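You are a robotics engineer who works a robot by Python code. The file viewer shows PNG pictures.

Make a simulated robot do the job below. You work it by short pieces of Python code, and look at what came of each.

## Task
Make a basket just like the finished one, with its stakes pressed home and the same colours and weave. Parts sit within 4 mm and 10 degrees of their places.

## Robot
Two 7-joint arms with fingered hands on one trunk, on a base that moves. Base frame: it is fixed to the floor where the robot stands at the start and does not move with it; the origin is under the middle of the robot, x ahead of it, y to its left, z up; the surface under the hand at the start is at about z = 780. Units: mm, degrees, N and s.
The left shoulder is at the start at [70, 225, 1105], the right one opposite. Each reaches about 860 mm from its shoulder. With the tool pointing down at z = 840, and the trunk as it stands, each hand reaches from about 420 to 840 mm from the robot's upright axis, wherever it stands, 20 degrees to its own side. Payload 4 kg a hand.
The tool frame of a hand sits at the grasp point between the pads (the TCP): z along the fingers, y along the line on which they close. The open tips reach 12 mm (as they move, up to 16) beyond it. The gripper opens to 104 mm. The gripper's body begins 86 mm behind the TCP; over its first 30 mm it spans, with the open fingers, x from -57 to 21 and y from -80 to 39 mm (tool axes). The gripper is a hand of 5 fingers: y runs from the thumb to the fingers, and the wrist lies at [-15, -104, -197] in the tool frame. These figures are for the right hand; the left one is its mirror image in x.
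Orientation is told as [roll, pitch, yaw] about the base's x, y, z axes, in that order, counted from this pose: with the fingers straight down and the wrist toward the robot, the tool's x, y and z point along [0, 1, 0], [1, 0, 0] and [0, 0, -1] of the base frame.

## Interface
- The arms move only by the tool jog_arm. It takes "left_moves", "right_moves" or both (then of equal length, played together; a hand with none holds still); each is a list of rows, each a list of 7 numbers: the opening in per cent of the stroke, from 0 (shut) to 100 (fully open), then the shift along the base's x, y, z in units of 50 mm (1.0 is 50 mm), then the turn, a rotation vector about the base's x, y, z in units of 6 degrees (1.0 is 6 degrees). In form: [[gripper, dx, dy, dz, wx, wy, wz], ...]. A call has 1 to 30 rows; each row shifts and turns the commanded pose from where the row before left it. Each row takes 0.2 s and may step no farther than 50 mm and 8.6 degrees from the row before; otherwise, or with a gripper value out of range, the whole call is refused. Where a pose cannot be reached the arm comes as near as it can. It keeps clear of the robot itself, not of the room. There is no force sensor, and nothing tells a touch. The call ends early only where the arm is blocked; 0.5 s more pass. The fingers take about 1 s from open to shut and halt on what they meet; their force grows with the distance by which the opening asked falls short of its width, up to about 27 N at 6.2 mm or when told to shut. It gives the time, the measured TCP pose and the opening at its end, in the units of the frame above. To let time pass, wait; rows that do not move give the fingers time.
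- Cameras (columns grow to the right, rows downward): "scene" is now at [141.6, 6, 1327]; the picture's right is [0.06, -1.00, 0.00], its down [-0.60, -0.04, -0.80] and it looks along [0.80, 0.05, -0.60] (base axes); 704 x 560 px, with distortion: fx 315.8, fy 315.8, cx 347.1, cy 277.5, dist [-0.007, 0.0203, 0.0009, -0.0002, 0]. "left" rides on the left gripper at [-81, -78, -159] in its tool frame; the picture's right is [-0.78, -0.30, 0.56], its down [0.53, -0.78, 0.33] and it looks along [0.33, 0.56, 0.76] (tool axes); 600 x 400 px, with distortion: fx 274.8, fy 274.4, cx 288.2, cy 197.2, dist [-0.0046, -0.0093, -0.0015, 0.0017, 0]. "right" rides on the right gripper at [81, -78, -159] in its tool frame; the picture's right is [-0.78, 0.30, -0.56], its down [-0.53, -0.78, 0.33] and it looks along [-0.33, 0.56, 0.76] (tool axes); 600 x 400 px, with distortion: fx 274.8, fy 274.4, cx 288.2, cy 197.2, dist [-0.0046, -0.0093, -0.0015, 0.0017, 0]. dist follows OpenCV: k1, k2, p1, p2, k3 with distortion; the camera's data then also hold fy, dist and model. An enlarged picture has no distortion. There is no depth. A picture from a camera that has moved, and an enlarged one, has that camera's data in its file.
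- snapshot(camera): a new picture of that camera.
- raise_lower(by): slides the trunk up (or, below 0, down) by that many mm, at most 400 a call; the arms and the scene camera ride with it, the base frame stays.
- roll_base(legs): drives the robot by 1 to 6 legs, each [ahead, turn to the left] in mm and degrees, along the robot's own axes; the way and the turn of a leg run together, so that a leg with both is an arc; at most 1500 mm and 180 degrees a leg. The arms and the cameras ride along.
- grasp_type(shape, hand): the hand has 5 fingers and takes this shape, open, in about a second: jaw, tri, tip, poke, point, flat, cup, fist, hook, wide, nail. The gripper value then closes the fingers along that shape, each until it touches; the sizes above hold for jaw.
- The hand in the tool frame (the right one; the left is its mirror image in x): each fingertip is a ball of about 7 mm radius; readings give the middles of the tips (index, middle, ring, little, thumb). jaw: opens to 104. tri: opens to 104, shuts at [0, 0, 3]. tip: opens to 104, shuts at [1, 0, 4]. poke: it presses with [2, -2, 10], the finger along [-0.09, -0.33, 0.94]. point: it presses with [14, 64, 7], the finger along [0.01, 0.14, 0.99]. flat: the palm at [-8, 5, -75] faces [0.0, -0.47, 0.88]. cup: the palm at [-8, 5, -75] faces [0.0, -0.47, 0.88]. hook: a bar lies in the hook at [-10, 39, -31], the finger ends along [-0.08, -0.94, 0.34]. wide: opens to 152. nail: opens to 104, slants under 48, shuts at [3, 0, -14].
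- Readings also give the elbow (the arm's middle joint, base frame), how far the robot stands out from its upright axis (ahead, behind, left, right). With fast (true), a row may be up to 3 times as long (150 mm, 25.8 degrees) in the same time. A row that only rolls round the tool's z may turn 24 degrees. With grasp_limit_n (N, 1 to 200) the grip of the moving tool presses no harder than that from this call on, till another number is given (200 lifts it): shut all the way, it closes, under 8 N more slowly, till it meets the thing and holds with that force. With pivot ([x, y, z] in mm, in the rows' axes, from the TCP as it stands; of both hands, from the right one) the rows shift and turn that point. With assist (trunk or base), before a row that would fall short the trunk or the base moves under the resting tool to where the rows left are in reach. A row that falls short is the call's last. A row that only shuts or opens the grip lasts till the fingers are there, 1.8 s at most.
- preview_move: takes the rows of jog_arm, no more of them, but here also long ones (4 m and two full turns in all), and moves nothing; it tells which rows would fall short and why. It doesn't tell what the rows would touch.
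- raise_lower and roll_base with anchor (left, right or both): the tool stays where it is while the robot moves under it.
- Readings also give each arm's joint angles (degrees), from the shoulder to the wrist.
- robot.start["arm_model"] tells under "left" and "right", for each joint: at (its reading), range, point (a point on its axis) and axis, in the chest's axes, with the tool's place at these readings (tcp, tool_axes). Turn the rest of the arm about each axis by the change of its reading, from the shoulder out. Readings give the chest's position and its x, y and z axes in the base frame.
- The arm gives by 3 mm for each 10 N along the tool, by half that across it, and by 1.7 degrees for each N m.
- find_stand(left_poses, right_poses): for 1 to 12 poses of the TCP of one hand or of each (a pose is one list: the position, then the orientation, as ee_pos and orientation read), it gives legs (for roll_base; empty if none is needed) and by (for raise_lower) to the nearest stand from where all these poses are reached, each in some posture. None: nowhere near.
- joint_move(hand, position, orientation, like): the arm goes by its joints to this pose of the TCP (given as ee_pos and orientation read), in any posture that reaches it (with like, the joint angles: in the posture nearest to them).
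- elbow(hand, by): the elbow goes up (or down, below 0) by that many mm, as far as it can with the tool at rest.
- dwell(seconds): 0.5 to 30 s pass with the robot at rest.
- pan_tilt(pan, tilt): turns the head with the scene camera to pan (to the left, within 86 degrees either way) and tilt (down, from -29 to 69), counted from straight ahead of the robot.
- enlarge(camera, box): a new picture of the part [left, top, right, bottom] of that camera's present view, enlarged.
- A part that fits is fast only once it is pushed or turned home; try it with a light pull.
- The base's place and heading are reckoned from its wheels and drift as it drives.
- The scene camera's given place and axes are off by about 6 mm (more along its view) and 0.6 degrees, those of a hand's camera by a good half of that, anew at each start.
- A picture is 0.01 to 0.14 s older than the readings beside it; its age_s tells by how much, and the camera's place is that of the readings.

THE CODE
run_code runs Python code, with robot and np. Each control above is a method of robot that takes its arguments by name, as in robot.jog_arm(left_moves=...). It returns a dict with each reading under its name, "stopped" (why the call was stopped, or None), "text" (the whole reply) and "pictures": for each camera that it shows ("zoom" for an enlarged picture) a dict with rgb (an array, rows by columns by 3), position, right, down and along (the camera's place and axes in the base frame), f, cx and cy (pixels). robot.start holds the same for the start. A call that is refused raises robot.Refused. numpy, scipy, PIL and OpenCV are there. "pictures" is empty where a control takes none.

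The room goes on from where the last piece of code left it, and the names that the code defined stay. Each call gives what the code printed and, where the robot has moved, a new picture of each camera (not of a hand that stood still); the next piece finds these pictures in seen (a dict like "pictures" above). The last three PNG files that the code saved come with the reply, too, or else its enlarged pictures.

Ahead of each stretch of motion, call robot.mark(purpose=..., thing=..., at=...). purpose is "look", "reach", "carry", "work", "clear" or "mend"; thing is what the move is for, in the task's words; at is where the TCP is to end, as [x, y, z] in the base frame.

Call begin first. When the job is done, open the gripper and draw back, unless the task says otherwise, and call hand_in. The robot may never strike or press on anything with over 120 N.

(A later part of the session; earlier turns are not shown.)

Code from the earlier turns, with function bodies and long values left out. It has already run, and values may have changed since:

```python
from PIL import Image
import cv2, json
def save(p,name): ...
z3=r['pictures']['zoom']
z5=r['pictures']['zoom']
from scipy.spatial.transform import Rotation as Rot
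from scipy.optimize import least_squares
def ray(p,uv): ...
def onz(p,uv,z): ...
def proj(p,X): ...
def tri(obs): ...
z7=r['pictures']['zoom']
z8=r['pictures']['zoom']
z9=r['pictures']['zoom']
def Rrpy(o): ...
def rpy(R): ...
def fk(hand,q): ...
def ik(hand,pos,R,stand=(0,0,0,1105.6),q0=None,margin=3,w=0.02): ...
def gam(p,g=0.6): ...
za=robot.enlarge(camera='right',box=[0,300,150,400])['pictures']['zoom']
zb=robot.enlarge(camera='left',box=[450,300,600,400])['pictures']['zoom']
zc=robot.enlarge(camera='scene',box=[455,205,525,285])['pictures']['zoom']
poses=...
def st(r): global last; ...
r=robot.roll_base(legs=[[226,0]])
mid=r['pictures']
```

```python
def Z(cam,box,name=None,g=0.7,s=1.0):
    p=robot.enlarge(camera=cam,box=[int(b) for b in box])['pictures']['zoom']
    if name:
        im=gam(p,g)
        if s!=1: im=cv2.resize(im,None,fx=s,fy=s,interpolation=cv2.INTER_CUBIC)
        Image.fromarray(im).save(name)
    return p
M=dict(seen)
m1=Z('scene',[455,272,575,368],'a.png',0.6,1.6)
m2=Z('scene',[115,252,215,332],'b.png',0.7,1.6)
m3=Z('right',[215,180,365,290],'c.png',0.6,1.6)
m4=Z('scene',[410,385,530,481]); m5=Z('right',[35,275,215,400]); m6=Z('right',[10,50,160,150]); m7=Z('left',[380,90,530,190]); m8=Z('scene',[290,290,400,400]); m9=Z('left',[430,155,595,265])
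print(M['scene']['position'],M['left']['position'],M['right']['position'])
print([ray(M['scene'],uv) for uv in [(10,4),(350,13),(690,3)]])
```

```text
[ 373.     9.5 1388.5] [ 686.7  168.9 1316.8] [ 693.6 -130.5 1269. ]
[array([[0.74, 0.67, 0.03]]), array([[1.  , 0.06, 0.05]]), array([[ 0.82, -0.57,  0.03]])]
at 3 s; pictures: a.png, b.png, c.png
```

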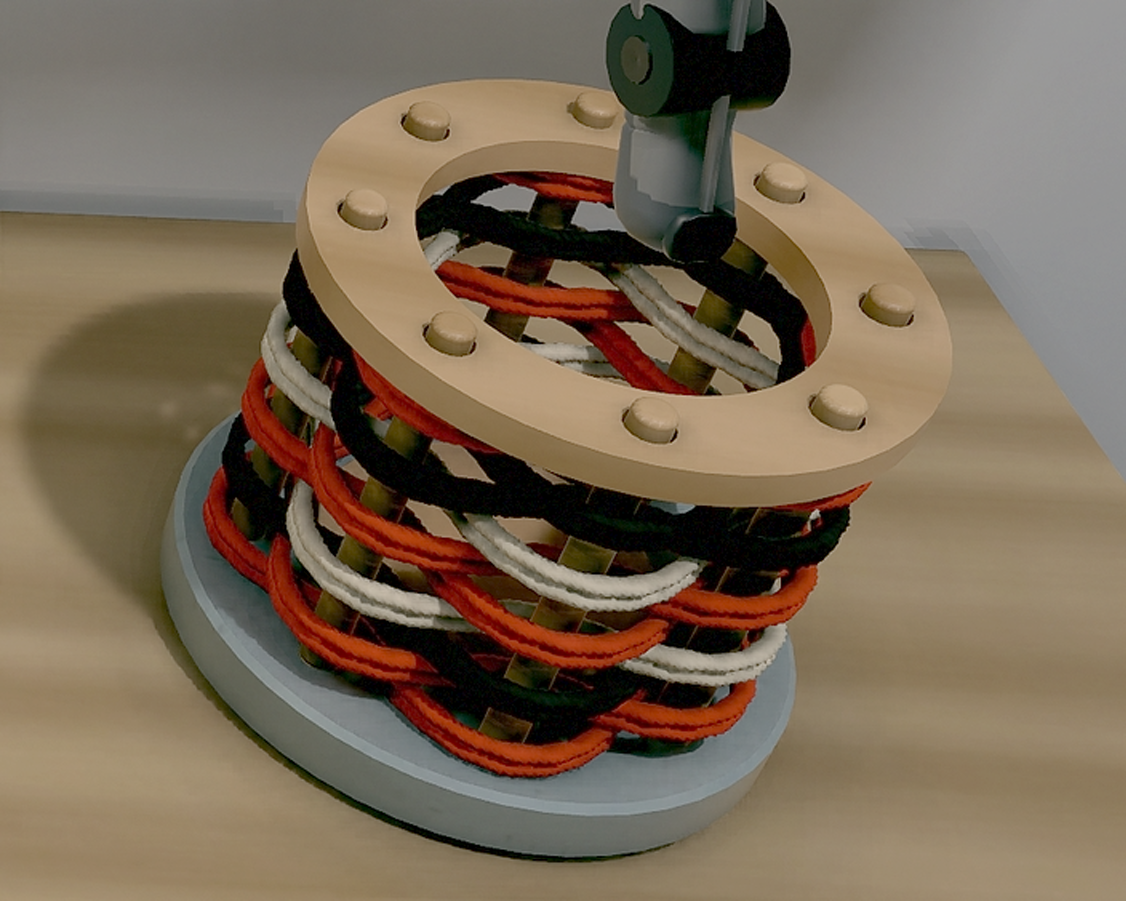

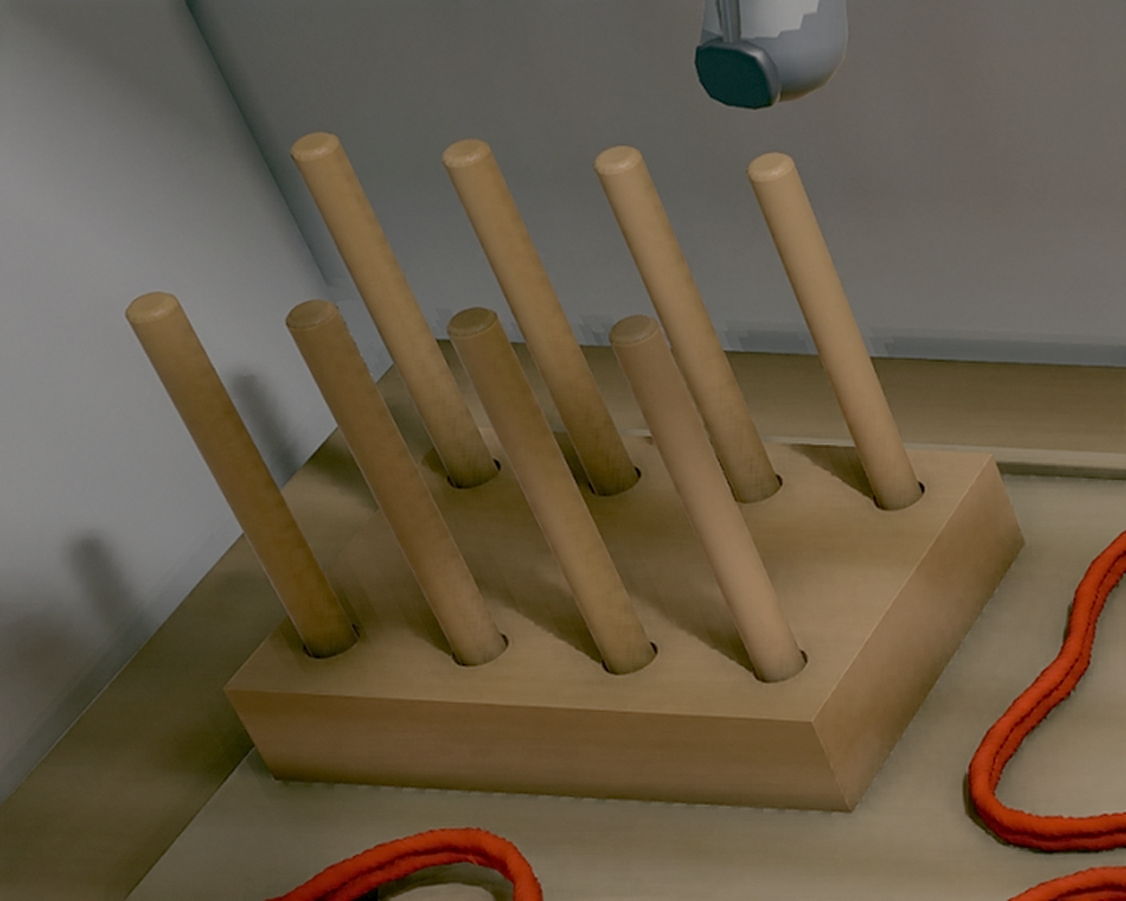

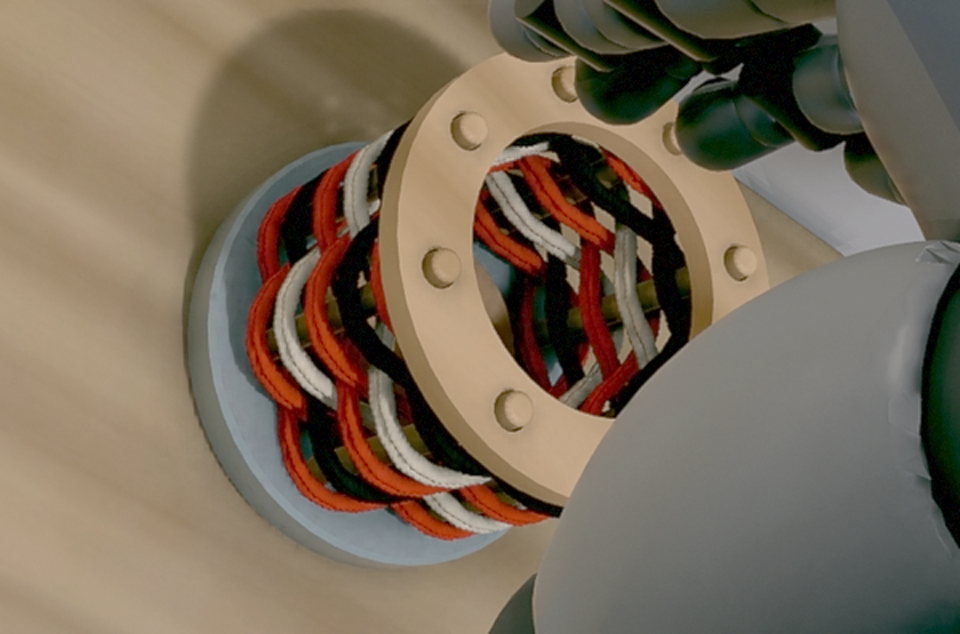

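```python
m10=Z('right',[265,205,340,255],'a.png',0.45,1.6)
m11=Z('scene',[308,292,378,348],'b.png',0.7,1.6)
m12=Z('left',[395,100,500,185],'c.png',0.7,1.6)
```

```text
at 3 s; pictures: a.png, b.png, c.png
```

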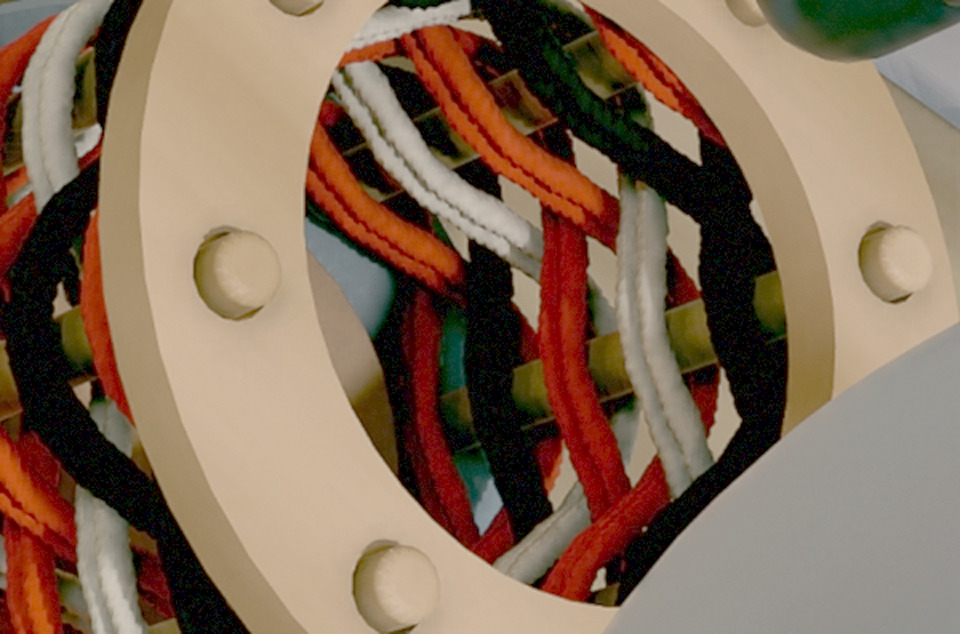

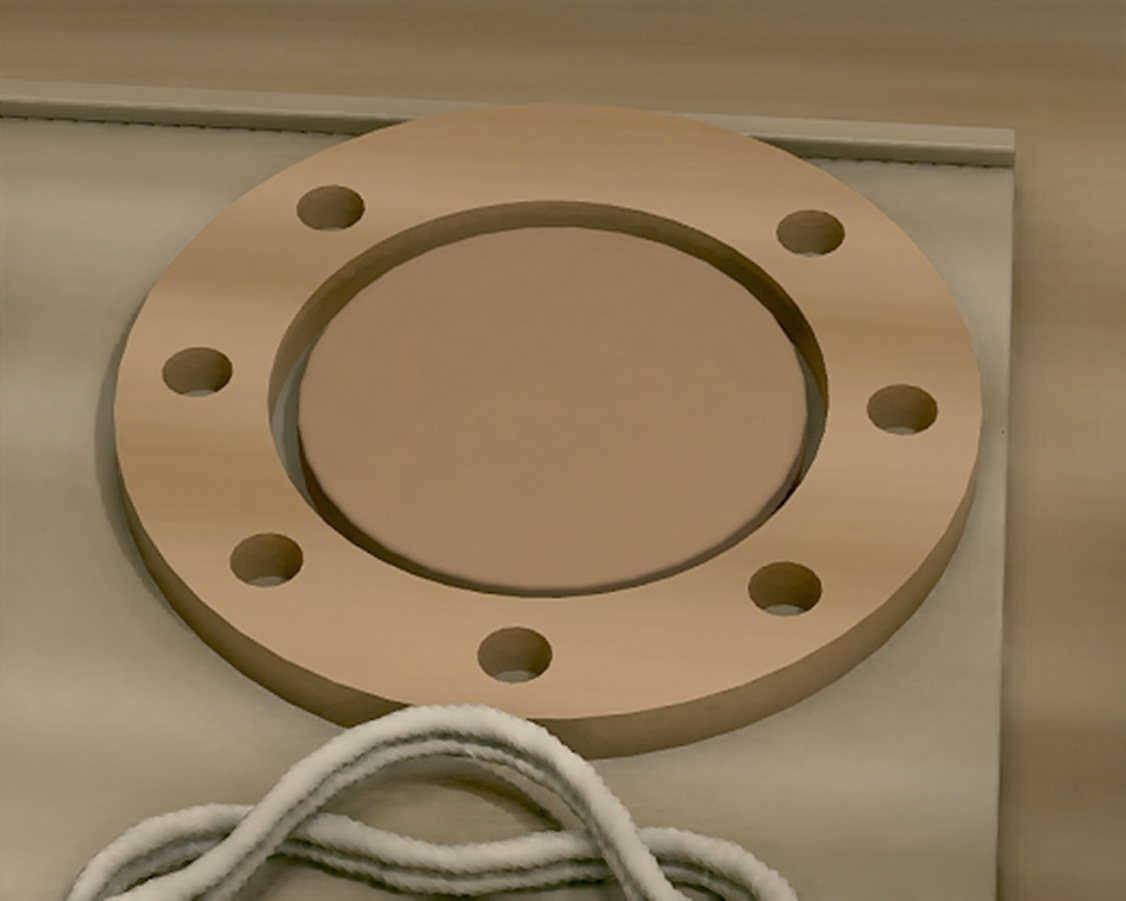

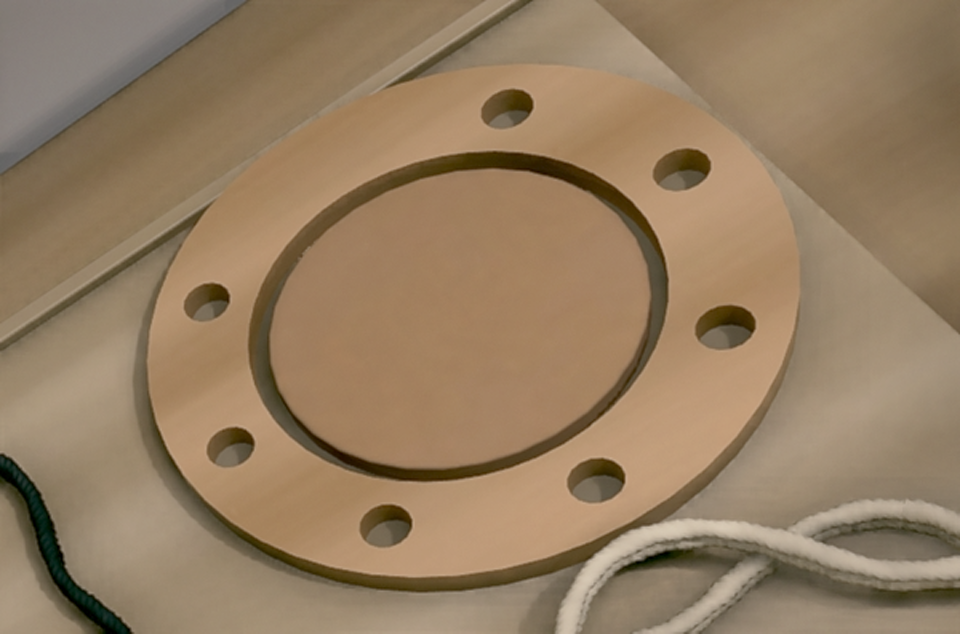

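```python
Z('scene',[0,0,234,120],'a.png',0.45); Z('scene',[480,0,704,120],'b.png',0.45)
s=1.6
mt=[(427,118),(364,205),(451,330),(651,416),(839,402),(888,298),(780,178),(595,105)]
rt=[(470,129),(443,266),(516,409)]
for a,b in zip(mt[:3],rt): print(tri([(m1,np.array(a)/s),(m3,np.array(b)/s)]))
print(tri([(m1,np.array(mt[6])/s),(m3,np.array((741,262))/s)]),tri([(m1,np.array(mt[5])/s),(m3,np.array((741,262))/s)]))
```

```text
(array([ 880.37, -252.47, 1002.66]), array([3.9, 3.9]))
(array([ 847.69, -243.31, 1005.25]), array([9.1, 9.1]))
(array([ 833.52, -268.59,  990.53]), array([17.3, 17.3]))
(array([ 938.39, -371.57,  944.61]), array([0.4, 0.4])) (array([1017.16, -458.66,  840.81]), array([8.9, 8.9]))
at 3 s; pictures: a.png, b.png
```

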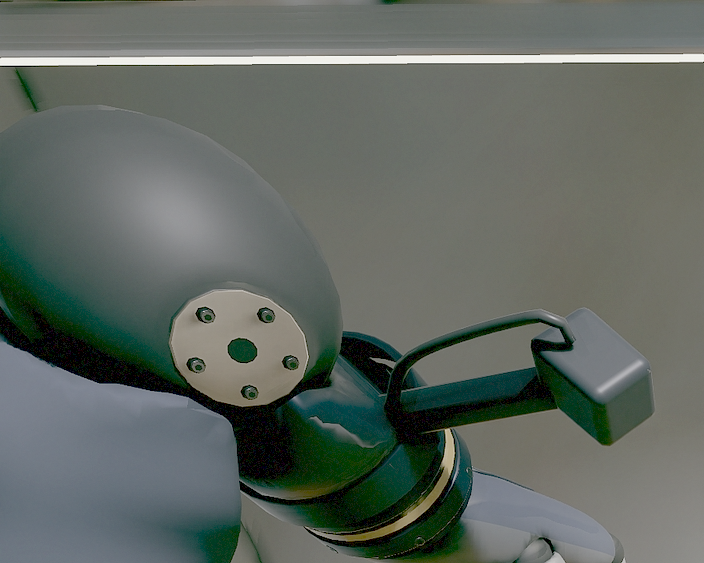

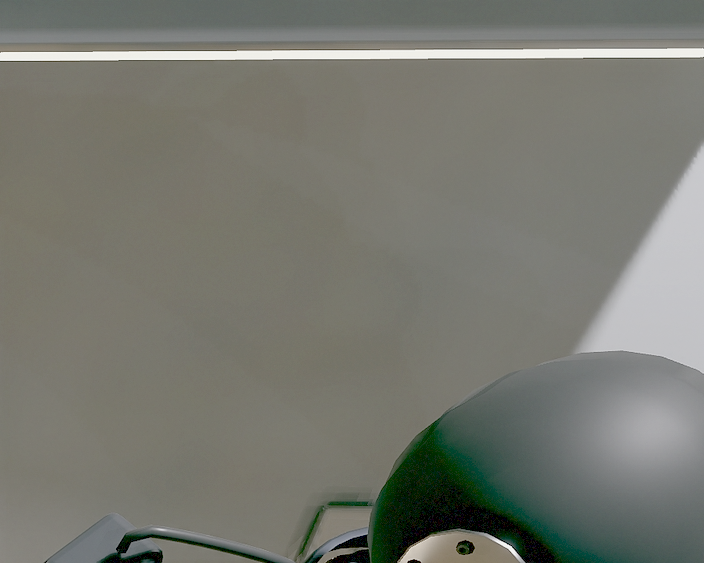

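```python
robot.mark(purpose='reach',thing='rim on the tray',at=[814,53,1158])
r=robot.roll_base(legs=[[0,-20]]); st(r)
```

```text
t 5.3 stopped None
left [814.5, 58.2, 1158.2] [-0.1, 0.0, -19.1] w 103.6 q [76.2, 41.1, -32.8, 108.4, 58.5, -115.2, 41.1] elb [676.9, 308.5, 1120.5]
right [669.9, -381.0, 1110.1] [0.0, 0.1, -19.1] w 103.6 q [67.5, 36.2, -30.7, 111.8, 50.2, -115.0, 41.7] elb [407.2, -494.2, 1077.5]
base [228.3, -0.4, -18.6] chest [230.0, 2.1, 1166.0]
at 5 s; pictures: scene, right, left
```

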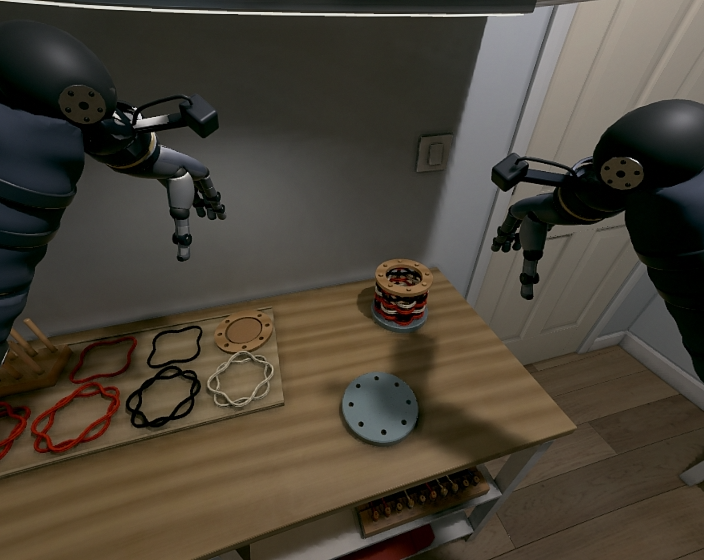

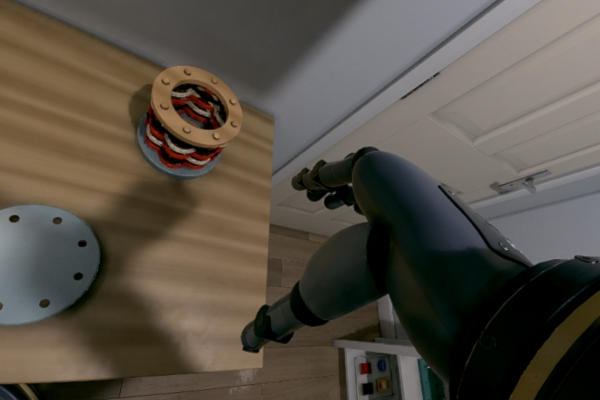

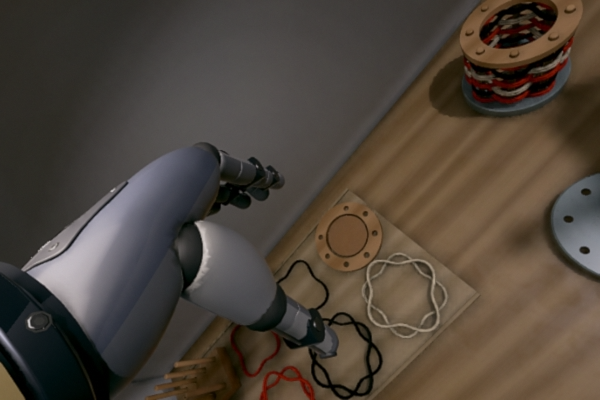

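```python
N=dict(seen)
n1=Z('scene',[345,248,465,344],'a.png',0.6,1.4)
n2=Z('right',[110,58,290,188],'b.png',0.6,1.6)
n3=Z('left',[420,0,600,125],'c.png',0.6,1.6)
n4=Z('scene',[320,360,440,456]); n5=Z('right',[0,195,200,335]); n6=Z('left',[450,165,600,285]); n7=Z('left',[290,185,420,285]); n8=Z('scene',[195,300,305,410]); n9=Z('left',[345,240,495,345])
for p in (n1,n2,n3,n4,n5,n6,n7,n8,n9): print(p['rgb'].shape,p['f'])
```

```text
(563, 704, 3) 1850.8
(396, 600, 3) 828.8
(396, 600, 3) 822.8
(563, 704, 3) 1852.0
(396, 600, 3) 748.6
(396, 600, 3) 884.2
(396, 600, 3) 1082.7
(563, 704, 3) 1617.7
(396, 600, 3) 1016.4
at 5 s; pictures: a.png, b.png, c.png
```

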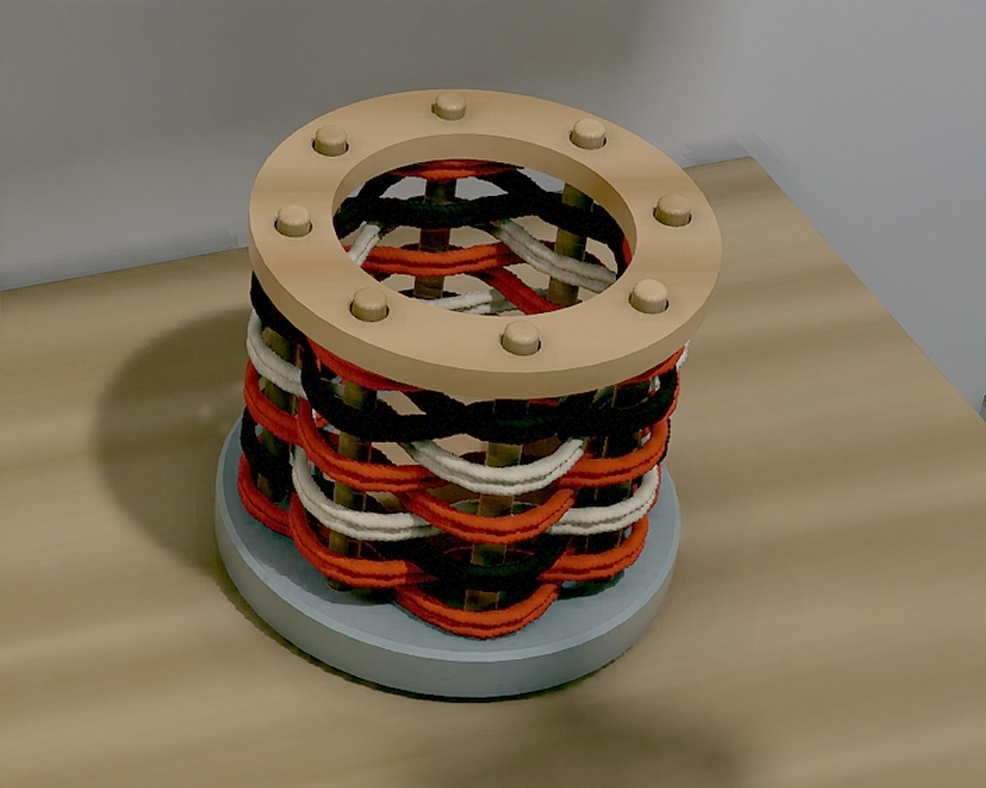

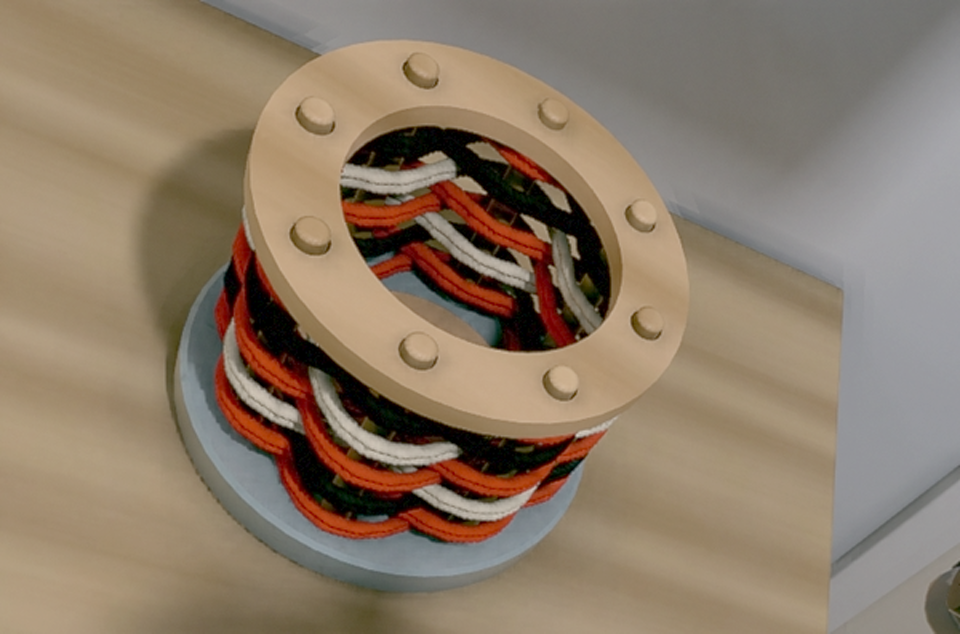

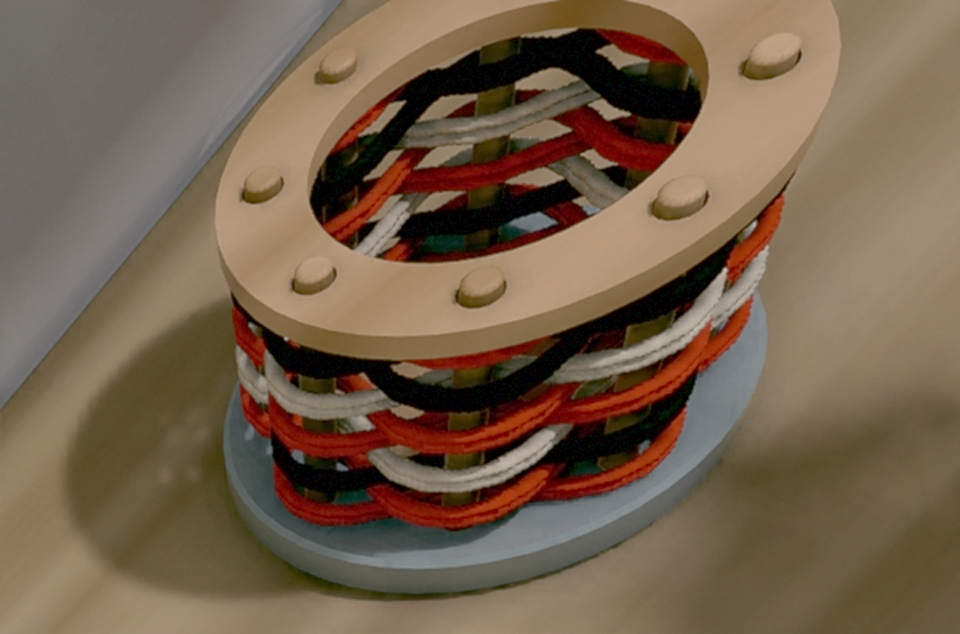

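```python
from scipy.ndimage import map_coordinates, gaussian_filter
def edge_circle(p,C,rad,search=2.0,n=40,it=3,sign=0,arc=None,fixr=False,sig=0.8):
    """fit a horizontal circle (centre C, radius rad) to image edges; search in mm"""
    im=gaussian_filter(np.sqrt(p['rgb'].astype(float)),(sig,sig,0)); C=np.array(C,float)
    a=np.linspace(0,2*np.pi,n,endpoint=False) if arc is None else np.radians(np.linspace(arc[0],arc[1],n))
    u=np.stack([np.cos(a),np.sin(a),0*a],1); h,w=im.shape[:2]
    for k in range(it):
        s=np.linspace(-search,search,41) if k==0 else np.linspace(-search,search,41)*0.5
        X=C+u[:,None,:]*(rad+s)[None,:,None]; uv=proj(p,X.reshape(-1,3)).reshape(n,-1,2)
        ok=((uv[...,0]>1)&(uv[...,0]<w-2)&(uv[...,1]>1)&(uv[...,1]<h-2)).all(1)
        if ok.sum()<n*0.5: return None
        v=np.stack([map_coordinates(im[...,c],[uv[...,1],uv[...,0]],order=1) for c in range(3)],-1)
        g=np.gradient(v,axis=1); g=np.linalg.norm(g,axis=2) if sign==0 else sign*g.sum(2)
        j=g[:,1:-1].argmax(1)+1; ii=np.arange(n)
        den=g[ii,j-1]-2*g[ii,j]+g[ii,j+1]; off=np.where(den<-1e-9,0.5*(g[ii,j-1]-g[ii,j+1])/np.minimum(den,-1e-9),0).clip(-1,1)
        rr=rad+s[j]+off*(s[1]-s[0]); E=(C+u*rr[:,None])[ok]
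        f=lambda x: np.linalg.norm(E[:,:2]-x[:2],axis=1)-(rad if fixr else x[2])
        so=least_squares(f,[C[0],C[1],rad],loss='cauchy',f_scale=0.15)
        C[:2]=so.x[:2]; rad=rad if fixr else so.x[2]
    return C,rad,np.median(np.abs(so.fun))
def blobs(p,Cs,rad):
    # coarse common shift by dark-disc score, then fine edge fit per hole
    im=gaussian_filter(p['rgb'].astype(float).sum(2),1); a=np.linspace(0,2*np.pi,12,endpoint=False); u=np.stack([np.cos(a),np.sin(a),0*a],1)
    best=None;h,w=im.shape
    for dx in np.arange(-16,16.1,1):
        for dy in np.arange(-16,16.1,1):
            X=Cs+[dx,dy,0]
            i=proj(p,(X[:,None]+u*rad*0.7).reshape(-1,3));o=proj(p,(X[:,None]+u*rad*1.35).reshape(-1,3))
            ok=(o[:,0]>0)&(o[:,0]<w-1)&(o[:,1]>0)&(o[:,1]<h-1)
            if ok.sum()<12: continue
            sc=(map_coordinates(im,o[ok].T[::-1],order=1)-map_coordinates(im,i[ok].T[::-1],order=1,mode='nearest')).sum()
            if best is None or sc>best[0]: best=(sc,dx,dy)
    out=[]
    for k,C in enumerate(Cs+[best[1],best[2],0]):
        e=edge_circle(p,C,rad,search=2.5,it=4,sign=1)
        if e is not None and e[2]<0.15 and abs(e[1]-rad)<0.7: out.append((k,proj(p,e[0]),e[1],e[2]))
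    return out,best
def ringpts(c,th,R=55,n=8):
    a=np.radians(th+45*np.arange(n)); return np.array(c,float)+R*np.stack([np.cos(a),np.sin(a),0*a],1)
Hb=ringpts([669.7,-192.6,821],-14.2)
OBS=[]
for p,cam,stand in [(z7,'scene',0),(z8,'right',0),(m4,'scene',1),(m5,'right',1),(n4,'scene',2),(n5,'right',2),(n6,'left',2)]:
    o,b=blobs(p,Hb,4.6); print(cam,stand,b[1:],[(k,round(r_,2),round(e,2)) for k,uv,r_,e in o])
    OBS+=[dict(p=p,cam=cam,shot=(cam,stand),stand=stand,pt=('base',k),uv=uv) for k,uv,_,_ in o]
hh=onz(m11,np.array([(330,208),(811,233),(902,409),(785,589),(514,654),(266,559),(197,371)])/1.6,818); print(hh)
c_=(hh[2]+hh[6])/2; print(c_,np.degrees(np.arctan2(*(hh-c_)[:,1::-1].T)))
```

```text
scene 0 (np.float64(2.0), np.float64(2.0)) [(0, np.float64(5.11), np.float64(0.04)), (1, np.float64(5.11), np.float64(0.06)), (2, np.float64(5.12), np.float64(0.05)), (3, np.float64(5.09), np.float64(0.06)), (4, np.float64(5.1), np.float64(0.04)), (5, np.float64(5.11), np.float64(0.03)), (6, np.float64(5.12), np.float64(0.05)), (7, np.float64(5.1), np.float64(0.09))]
right 0 (np.float64(-1.0), np.float64(-3.0)) [(0, np.float64(4.87), np.float64(0.07)), (1, np.float64(4.87), np.float64(0.09)), (2, np.float64(4.9), np.float64(0.05)), (3, np.float64(4.84), np.float64(0.08)), (4, np.float64(4.9), np.float64(0.06)), (5, np.float64(4.88), np.float64(0.09)), (6, np.float64(4.89), np.float64(0.08)), (7, np.float64(4.88), np.float64(0.07))]
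scene 1 (np.float64(10.0), np.float64(4.0)) [(0, np.float64(5.13), np.float64(0.04)), (1, np.float64(5.15), np.float64(0.04)), (2, np.float64(5.13), np.float64(0.04)), (3, np.float64(5.14), np.float64(0.04)), (4, np.float64(5.13), np.float64(0.03)), (5, np.float64(5.14), np.float64(0.03)), (6, np.float64(5.14), np.float64(0.04)), (7, np.float64(5.12), np.float64(0.04))]
right 1 (np.float64(12.0), np.float64(-1.0)) [(0, np.float64(4.89), np.float64(0.05)), (1, np.float64(4.89), np.float64(0.07)), (2, np.float64(4.97), np.float64(0.05)), (3, np.float64(4.97), np.float64(0.05)), (4, np.float64(4.95), np.float64(0.04)), (5, np.float64(4.93), np.float64(0.05)), (6, np.float64(4.9), np.float64(0.06)), (7, np.float64(4.88), np.float64(0.05))]
scene 2 (np.float64(10.0), np.float64(2.0)) [(0, np.float64(5.14), np.float64(0.04)), (1, np.float64(5.13), np.float64(0.04)), (2, np.float64(5.15), np.float64(0.05)), (3, np.float64(5.14), np.float64(0.03)), (4, np.float64(5.14), np.float64(0.03)), (5, np.float64(5.14), np.float64(0.04)), (7, np.float64(5.1), np.float64(0.04))]
right 2 (np.float64(9.0), np.float64(-5.0)) [(0, np.float64(4.97), np.float64(0.04)), (1, np.float64(4.94), np.float64(0.04)), (4, np.float64(4.86), np.float64(0.04)), (5, np.float64(4.94), np.float64(0.05)), (6, np.float64(4.84), np.float64(0.07)), (7, np.float64(4.86), np.float64(0.06))]
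left 2 (np.float64(12.0), np.float64(4.0)) [(0, np.float64(5.03), np.float64(0.03)), (1, np.float64(5.05), np.float64(0.04)), (2, np.float64(5.06), np.float64(0.07))]
[[998.87 104.13 818.  ]
 [998.42  23.8  818.  ]
 [958.04   7.57 818.  ]
 [917.6   24.35 818.  ]
 [901.29  64.58 818.  ]
 [918.21 104.5  818.  ]
 [958.65 120.87 818.  ]]
[958.34  64.22 818.  ] [  44.56  -45.24  -90.31 -135.62  179.64  134.9    89.69]
at 5 s; pictures: none, as the robot has not moved
```

```python
Hr=ringpts([953,64,820],0)[1:]
for p,cam,stand in [(z3,'scene',0),(z5,'left',0),(m11,'scene',1),(m12,'left',1),(m6,'right',1),(n8,'scene',2),(n7,'left',2)]:
    o,b=blobs(p,Hr,5.4); print(cam,stand,[float(x) for x in b[1:]],[(k,float(round(r_,2)),float(round(e,2))) for k,uv,r_,e in o])
    OBS+=[dict(p=p,cam=cam,shot=(cam,stand),stand=stand,pt=('rim',k+1),uv=uv) for k,uv,_,_ in o]
# model stake tops (centres of the top faces), index 0 = far stake without a visible hole, counter-clockwise
man=[(n1,'scene',2,1.4,{0:(450,102),1:(330,135),2:(292,214),3:(369,298),4:(521,333),5:(650,291),6:(673,205),7:(589,128)}),
(m1,'scene',1,1.6,{0:(596,105),1:(428,115),2:(365,203),3:(452,327),4:(653,414),5:(842,400),6:(891,297),7:(782,177)}),
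(n2,'right',2,1.6,{0:(555,111),1:(422,66),2:(317,112),3:(313,231),4:(421,346),5:(564,380),6:(650,320),7:(643,213)}),
(n3,'left',2,1.6,{0:(340,62),1:(264,180),2:(315,270),3:(484,282),4:(683,191),5:(776,50)}),
(zc,'scene',0,1.6,{0:(605,121),1:(436,130),2:(367,194),3:(445,284)}),
(m3,'right',1,1.6,{1:(471,128),2:(444,265),3:(517,408),7:(742,261)})]
for p,cam,stand,s,d in man:
    OBS+=[dict(p=p,cam=cam,shot=(cam,stand),stand=stand,pt=('model',k),uv=(np.array(uv)+.5)/s-.5,sig=1.0) for k,uv in d.items()]
def corr(p,c,sh=None,stand=None):
    Rm=np.stack([p['right'],p['down'],p['along']],1).astype(float); U,_,Vt=np.linalg.svd(Rm); Rm=U@Vt; o=np.array(p['position'],float)
    o=o+Rm@c[:3]; Rm=Rm@Rot.from_rotvec(np.radians(c[3:6])).as_matrix()
    if sh is not None: o=o+sh[:3]; Rm=Rot.from_rotvec(np.radians(sh[3:6])).as_matrix()@Rm
    if stand is not None:
        Rz=Rot.from_euler('z',stand[2],degrees=True).as_matrix(); c0=np.array([230,0,0.]); o=Rz@(o-c0)+c0+[stand[0],stand[1],0]; Rm=Rz@Rm
    q=dict(p); q.update(position=o,right=Rm[:,0],down=Rm[:,1],along=Rm[:,2]); return q
def solve(OBS,obj0,verbose=True,shot_sig=(0.6,0.08)):
    cams=['scene','left','right']; shots=sorted({o['shot'] for o in OBS},key=str); objs=[k for k in obj0 if any(o['pt'][0]==k for o in OBS)]
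    idx={};x0=[]
    def add(k,v): idx[k]=slice(len(x0),len(x0)+len(v)); x0.extend(v)
    for c in cams: add(c,[0]*6)
    for s in shots: add(s,[0]*6)
    for s in (0,1): add(('st',s),[0]*3)
    for k in objs: add(('o',k),list(obj0[k]))
    groups={}
    for o in OBS: groups.setdefault(id(o['p']),[]).append(o)
    def pt(x,o):
        v=x[idx[('o',o['pt'][0])]]
        if len(v)==3: return v
        a=np.radians(v[3]+45*o['pt'][1]); return v[:3]+v[4]*np.array([np.cos(a),np.sin(a),0])
    def f(x,split=False):
        res=[];d={}
        for g in groups.values():
            o=g[0]; q=corr(o['p'],x[idx[o['cam']]],x[idx[o['shot']]],x[idx[('st',o['stand'])]] if o['stand']<2 else None)
            e=(proj(q,[pt(x,k) for k in g]).reshape(-1,2)-[k['uv'] for k in g]); d[(o['shot'],o['pt'][0])]=np.abs(e).max().round(2)
            res.append((e/np.array([k.get('sig',0.4) for k in g])[:,None]).ravel())
        if split: return d
        res.append(x[idx['scene']]/[4,4,6,.4,.4,.4])
        for c in cams[1:]: res.append(x[idx[c]]/[2.5,2.5,3.5,.25,.25,.25])
        for s in shots: res.append(x[idx[s]]/([shot_sig[0]]*3+[shot_sig[1]]*3))
        for s in (0,1): res.append(x[idx[('st',s)]]/[10,10,1.5])
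        for k in objs:
            v=x[idx[('o',k)]]
            if len(v)==5 and k!='base': res.append([(v[4]-x[idx[('o','base')]][4])/0.1])
        return np.concatenate(res)
    so=least_squares(f,np.array(x0,float),loss='soft_l1',x_scale='jac')
    sd=np.sqrt(np.diag(np.linalg.pinv(so.jac.T@so.jac)))
    out={k:so.x[v] for k,v in idx.items()}
    if verbose:
        for k,v in idx.items():
            if verbose>1 or k not in shots: print(k,so.x[v],'+-',sd[v])
        print('cost',so.cost,len(so.fun),{str(k):float(v) for k,v in f(so.x,True).items() if v>1.0})
    return out
obj0=dict(base=[680,-190,821,-14,55],rim=[955,64,820,0,55],model=[920,-325,945,0,55])
CAL=solve(OBS,obj0,2)
```

```text
scene 0 [-6.0, -1.0] [(0, 5.54, 0.12), (1, 5.53, 0.14), (2, 5.52, 0.09), (3, 5.6, 0.11), (4, 5.55, 0.14), (5, 5.52, 0.12)]
left 0 [-9.0, 2.0] [(0, 5.35, 0.13), (2, 5.27, 0.13), (6, 5.3, 0.11)]
scene 1 [3.0, 0.0] [(0, 5.62, 0.05), (1, 5.63, 0.03), (2, 5.62, 0.03), (3, 5.62, 0.03), (4, 5.61, 0.04), (5, 5.64, 0.03), (6, 5.63, 0.03)]
left 1 [2.0, 3.0] [(0, 5.5, 0.06), (1, 5.51, 0.06), (2, 5.49, 0.03), (3, 5.53, 0.04), (4, 5.53, 0.04), (5, 5.52, 0.05), (6, 5.53, 0.05)]
right 1 [-1.0, -9.0] [(0, 5.46, 0.06), (1, 5.45, 0.05), (2, 5.47, 0.04), (3, 5.44, 0.04), (4, 5.44, 0.05), (5, 5.46, 0.05), (6, 5.45, 0.05)]
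scene 2 [1.0, -1.0] [(0, 5.61, 0.1), (1, 5.61, 0.07), (2, 5.59, 0.07), (3, 5.58, 0.08), (4, 5.6, 0.08), (5, 5.58, 0.09), (6, 5.57, 0.1)]
left 2 [1.0, 0.0] [(0, 5.45, 0.04), (1, 5.46, 0.06), (2, 5.48, 0.06), (3, 5.47, 0.04), (4, 5.45, 0.04), (5, 5.48, 0.07), (6, 5.45, 0.08)]
scene [ 2.41 -0.43 -1.57 -0.57 -0.13  0.04] +- [2.4  2.42 3.42 0.07 0.15 0.12]
left [ 2.35  0.86  2.27 -0.01 -0.03  0.16] +- [2.87 2.01 3.11 0.13 0.12 0.15]
right [ 0.09 -2.48 -4.06 -0.19 -0.04 -0.08] +- [1.99 2.53 3.36 0.13 0.11 0.15]
('left', 0) [-0.04 -0.15 -0.06 -0.01  0.02 -0.02] +- [0.57 0.58 0.58 0.07 0.07 0.07]
('left', 1) [ 0.22 -0.13 -0.   -0.02 -0.02  0.01] +- [0.58 0.56 0.52 0.07 0.07 0.07]
('left', 2) [-0.12  0.33 -0.05  0.04 -0.01  0.  ] +- [0.55 0.64 0.52 0.07 0.06 0.07]
('right', 0) [ 0.01  0.21 -0.37  0.03  0.03  0.02] +- [0.53 0.58 0.63 0.07 0.07 0.07]
('right', 1) [-0.16  0.15  0.59  0.01 -0.   -0.02] +- [0.55 0.55 0.56 0.07 0.07 0.07]
('right', 2) [ 0.09 -0.38 -0.01 -0.04  0.   -0.01] +- [0.54 0.65 0.5  0.08 0.07 0.07]
('scene', 0) [ 0.04 -0.06  0.04 -0.   -0.02 -0.01] +- [0.52 0.55 0.53 0.05 0.06 0.06]
('scene', 1) [-0.05 -0.02  0.08 -0.01  0.01  0.03] +- [0.51 0.53 0.49 0.05 0.05 0.06]
('scene', 2) [ 0.02  0.03 -0.11  0.03  0.01 -0.01] +- [0.52 0.54 0.5  0.06 0.06 0.06]
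('st', 0) [3.62 0.46 0.25] +- [2.06 1.76 0.07]
('st', 1) [-0.75 -0.67  0.23] +- [1.1  1.61 0.07]
('o', 'base') [ 679.83 -192.71  807.7   -13.01   57.54] +- [2.81 2.28 5.47 0.18 0.51]
('o', 'rim') [959.99  66.64 804.07  -0.    57.53] +- [4.37 2.99 5.53 0.19 0.51]
('o', 'model') [ 927.17 -338.38  921.86  -12.78   57.45] +- [4.19 3.03 4.66 0.2  0.51]
cost 336.86975464310325 340 {"(('scene', 2), 'model')": 1.14, "(('right', 1), 'model')": 88.15}
at 5 s; pictures: none, as the robot has not moved
```

```python
for o in OBS:
    if o['p'] is m3 and o['pt'][1] in (1,2,3): o['pt']=('model',o['pt'][1]+1)
CAL=solve(OBS,obj0,1)
```

```text
scene [ 2.2  -0.34 -1.49 -0.57 -0.13  0.03] +- [2.3  2.35 3.37 0.07 0.15 0.12]
left [ 1.98  0.81  2.48 -0.03  0.    0.16] +- [2.65 1.98 3.13 0.13 0.12 0.15]
right [ 0.19 -2.04 -3.94 -0.14 -0.07 -0.04] +- [1.99 2.35 3.36 0.13 0.11 0.14]
('st', 0) [3.71 0.38 0.26] +- [2.04 1.72 0.07]
('st', 1) [-0.75 -0.78  0.22] +- [1.07 1.58 0.07]
('o', 'base') [ 679.84 -192.6   807.72  -13.     57.52] +- [2.72 2.21 5.45 0.18 0.5 ]
('o', 'rim') [960.    66.75 803.97   0.    57.54] +- [4.27 2.87 5.52 0.18 0.5 ]
('o', 'model') [ 927.35 -338.27  921.77  -12.83   57.48] +- [4.08 2.98 4.66 0.2  0.5 ]
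cost 15.316800269665654 340 {}
at 5 s; pictures: none, as the robot has not moved
```

```python
from scipy.spatial.transform import Slerp
def C(p,cam,shot=None):
    return corr(p,CAL[cam],CAL.get(shot) if shot else None)
CMD={h:[np.array(last[h+'_ee_pos'],float),Rrpy(last[h+'_orientation']),100.] for h in ('left','right')}
def plan(hand,wps,v=42,w=7.5,blend=25,acc=14):
    """wps: list of (pos, rpy or matrix or None, grip or None[, vmax]); returns poses per row"""
    P=[CMD[hand][0]];Rs=[CMD[hand][1]];G=[CMD[hand][2]];V=[]
    for wp in wps:
        P.append(np.array(wp[0],float)); o=wp[1]
        Rs.append(Rs[-1] if o is None else (np.array(o) if np.shape(o)==(3,3) else Rrpy(o))); G.append(G[-1] if wp[2] is None else wp[2]); V.append(wp[3] if len(wp)>3 else v)
    P=np.array(P);n=len(P)-1; RR=Rot.from_matrix(np.array(Rs))
    L=np.array([max(np.linalg.norm(P[i+1]-P[i]),np.degrees((RR[i+1]*RR[i].inv()).magnitude())/w*V[i],1e-3) for i in range(n)])
    S=np.r_[0,np.cumsum(L)]; s=np.linspace(0,S[-1],max(int(S[-1]*2),50)+1)
    pos=np.stack([np.interp(s,S,P[:,k]) for k in range(3)],1)
    for i in range(1,n):
        b=min(blend,L[i-1]*0.45,L[i]*0.45); m=np.abs(s-S[i])<b
        if b>0 and m.any():
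            t=((s[m]-S[i]+b)/(2*b))[:,None]; A=P[i]+(P[i-1]-P[i])*b/L[i-1]; B=P[i]+(P[i+1]-P[i])*b/L[i]
            pos[m]=(1-t)**2*A+2*t*(1-t)*P[i]+t*t*B
    vv=np.array(V,float)[np.clip(np.searchsorted(S,s,'right')-1,0,n-1)]; ds=s[1]-s[0]
    vv[0]=min(vv[0],5); vv[-1]=min(vv[-1],2.5)
    for i in range(1,len(s)): vv[i]=min(vv[i],np.sqrt(vv[i-1]**2+2*acc*ds))
    for i in range(len(s)-2,-1,-1): vv[i]=min(vv[i],np.sqrt(vv[i+1]**2+2*acc*0.7*ds))
    T=np.r_[0,np.cumsum(ds/(0.5*(vv[1:]+vv[:-1])))]; N_=max(int(np.ceil(T[-1])),1)
    sk=np.interp(np.arange(1,N_+1)/N_*T[-1],T,s).clip(0,S[-1]); sl=Slerp(S,RR)
    return [(np.array([np.interp(x,s,pos[:,k]) for k in range(3)]),sl(x).as_matrix(),float(np.interp(x,S,G))) for x in sk]
def torows(hand,poses):
    p,R,_=CMD[hand]; rows=[]
    for q,Q,g in poses:
        rows.append([float(np.clip(g,0,100))]+list(map(float,(q-p)/50))+list(map(float,np.degrees(Rot.from_matrix(Q@R.T).as_rotvec())/6))); p,R=q,Q
    return rows
def run(left=None,right=None,quiet=False,**kw):
    global last
    ps={h:list(x) for h,x in (('left',left),('right',right)) if x is not None}; n=max(len(x) for x in ps.values())
    for h in ps: ps[h]+=[ps[h][-1]]*(n-len(ps[h]))
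    for i in range(0,n,30):
        r=robot.jog_arm(**{h+'_moves':torows(h,x[i:i+30]) for h,x in ps.items()},**kw); last=r
        for h,x in ps.items(): CMD[h]=list(x[i:i+30][-1])
        if r['stopped']: print('STOPPED',r['stopped'],r['text']); break
    for h in ps:
        if not quiet: print(h,'t',r['time'],'rows',n,'cmd',CMD[h][0],rpy(CMD[h][1]),'err',np.array(r[h+'_ee_pos'])-CMD[h][0],np.degrees(Rot.from_matrix(Rrpy(r[h+'_orientation'])@CMD[h][1].T).as_rotvec()),'w',r[h+'_width'],'q',r[h+'_joint angles'],'elb',r[h+'_elbow'],'chest z',r['chest position'][2])
    return r
def prev(left=None,right=None):
    ps={h:list(x) for h,x in (('left',left),('right',right)) if x is not None}; n=max(len(x) for x in ps.values())
    for h in ps: ps[h]+=[ps[h][-1]]*(n-len(ps[h]))
    k=int(np.ceil(n/30)); 
    print(n,'rows;',robot.preview_move(**{h+'_moves':torows(h,x[::-1][::k][::-1]) for h,x in ps.items()})['text'])
def grip(hand,g,n=1,**kw):
    return run(**{hand:[(CMD[hand][0],CMD[hand][1],g)]*n},**kw)
STAND=(230,2,-19.1,1166)
# right hand as a parked camera
cr=np.array([81,-78,-159.]); CA=np.array([[-0.78,0.30,-0.56],[-0.53,-0.78,0.33],[-0.33,0.56,0.76]])
def fakecam(pos,R,hand='right'):
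    m=np.array([1,1,1.]) if hand=='right' else np.array([-1,1,1.]); A=CA*m
    if hand=='left': A[0]*=-1
    return dict(position=pos+R@(cr*m),right=R@A[0],down=R@A[1],along=R@A[2],f=274.8,cx=288.2,cy=197.2)
B=np.array([679.8,-192.6,807.7])
for pos,o in [([720,-420,960],[0,-25,55]),([720,-420,950],[0,-20,50]),([730,-420,940],[0,-20,62]),([730,-430,930],[-10,-25,60])]:
    R=Rrpy(o); fc=fakecam(np.array(pos,float),R); q,e,pts=ik('right',pos,R,STAND,np.array(last['right_joint angles']))
    print(pos,o,'cam',fc['position'].round(0),'px',proj(fc,[B,B+[0,0,114],B+[58,0,0],B+[58,0,150]]).round(0).tolist(),round(e,1),q.round(0),'elb',pts[3].round(0),'wr',pts[5].round(0))
```

```text
[720, -420, 960] [0, -25, 55] cam [ 575. -486. 1071.] px [[111.0, 158.0], [148.0, 83.0], [158.0, 167.0], [212.0, 78.0]] 0.0 [ 43.  27.  -1.  74.  84. -96. -61.] elb [ 380. -444.  965.] wr [ 630. -574. 1095.]
[720, -420, 950] [0, -20, 50] cam [ 576. -466. 1073.] px [[104.0, 139.0], [138.0, 57.0], [155.0, 146.0], [208.0, 50.0]] 0.0 [ 42.  29.  -5.  79.  81. -91. -55.] elb [ 367. -451.  963.] wr [ 625. -556. 1100.]
[730, -420, 940] [0, -20, 62] cam [ 599. -495. 1063.] px [[141.0, 135.0], [179.0, 60.0], [185.0, 148.0], [243.0, 59.0]] 0.0 [ 49.  26.  -8.  64.  83. -99. -69.] elb [ 401. -446.  987.] wr [ 666. -573. 1090.]
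[730, -430, 930] [-10, -25, 60] cam [ 572. -490. 1026.] px [[105.0, 106.0], [163.0, 26.0], [154.0, 126.0], [232.0, 37.0]] 0.0 [ 40.  27.  -1.  74.  83. -91. -73.] elb [ 368. -440.  952.] wr [ 624. -574. 1064.]
at 5 s; pictures: none, as the robot has not moved
```

```python
def ortho(p,c,half,z,res=0.25,g=0.7):
    # top-down view: up = +x, left = +y
    hx,hy=(half,half) if np.isscalar(half) else half
    xs=c[0]+np.arange(hx,-hx,-res); ys=c[1]+np.arange(hy,-hy,-res); X,Y=np.meshgrid(xs,ys,indexing='ij')
    uv=proj(p,np.stack([X.ravel(),Y.ravel(),np.full(X.size,z)],1)).reshape(*X.shape,2).astype(np.float32)
    return cv2.remap(gam(p,g),uv[...,0],uv[...,1],cv2.INTER_CUBIC)
def grid(im,c,half,res,step=20):
    hx,hy=(half,half) if np.isscalar(half) else half; im=im.copy()
    for x in np.arange(np.ceil((c[0]-hx)/step)*step,c[0]+hx,step):
        r_=int(round((c[0]+hx-x)/res)); cv2.line(im,(0,r_),(12,r_),(0,255,255),1); cv2.putText(im,str(int(x)),(14,r_+4),0,0.4,(0,255,255),1)
        for y in np.arange(np.ceil((c[1]-hy)/step)*step,c[1]+hy,step): cv2.circle(im,(int(round((c[1]+hy-y)/res)),r_),1,(0,255,255),-1)
    for y in np.arange(np.ceil((c[1]-hy)/step)*step,c[1]+hy,step):
        k=int(round((c[1]+hy-y)/res)); cv2.putText(im,str(int(y)),(k-12,12),0,0.4,(0,255,255),1)
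    return im
lw=Z('left',[215,170,500,400])
c=[890,130];half=(190,220)
Image.fromarray(grid(ortho(C(lw,'left',('left',2)),c,half,798,0.4),c,half,0.4)).save('a.png')
c=[890,300];half=(190,340)
Image.fromarray(grid(ortho(corr(M['scene'],CAL['scene'],CAL[('scene',1)],CAL[('st',1)]),c,half,800,0.5),c,half,0.5,40)).save('b.png')
```

```text
at 5 s; pictures: a.png, b.png
```

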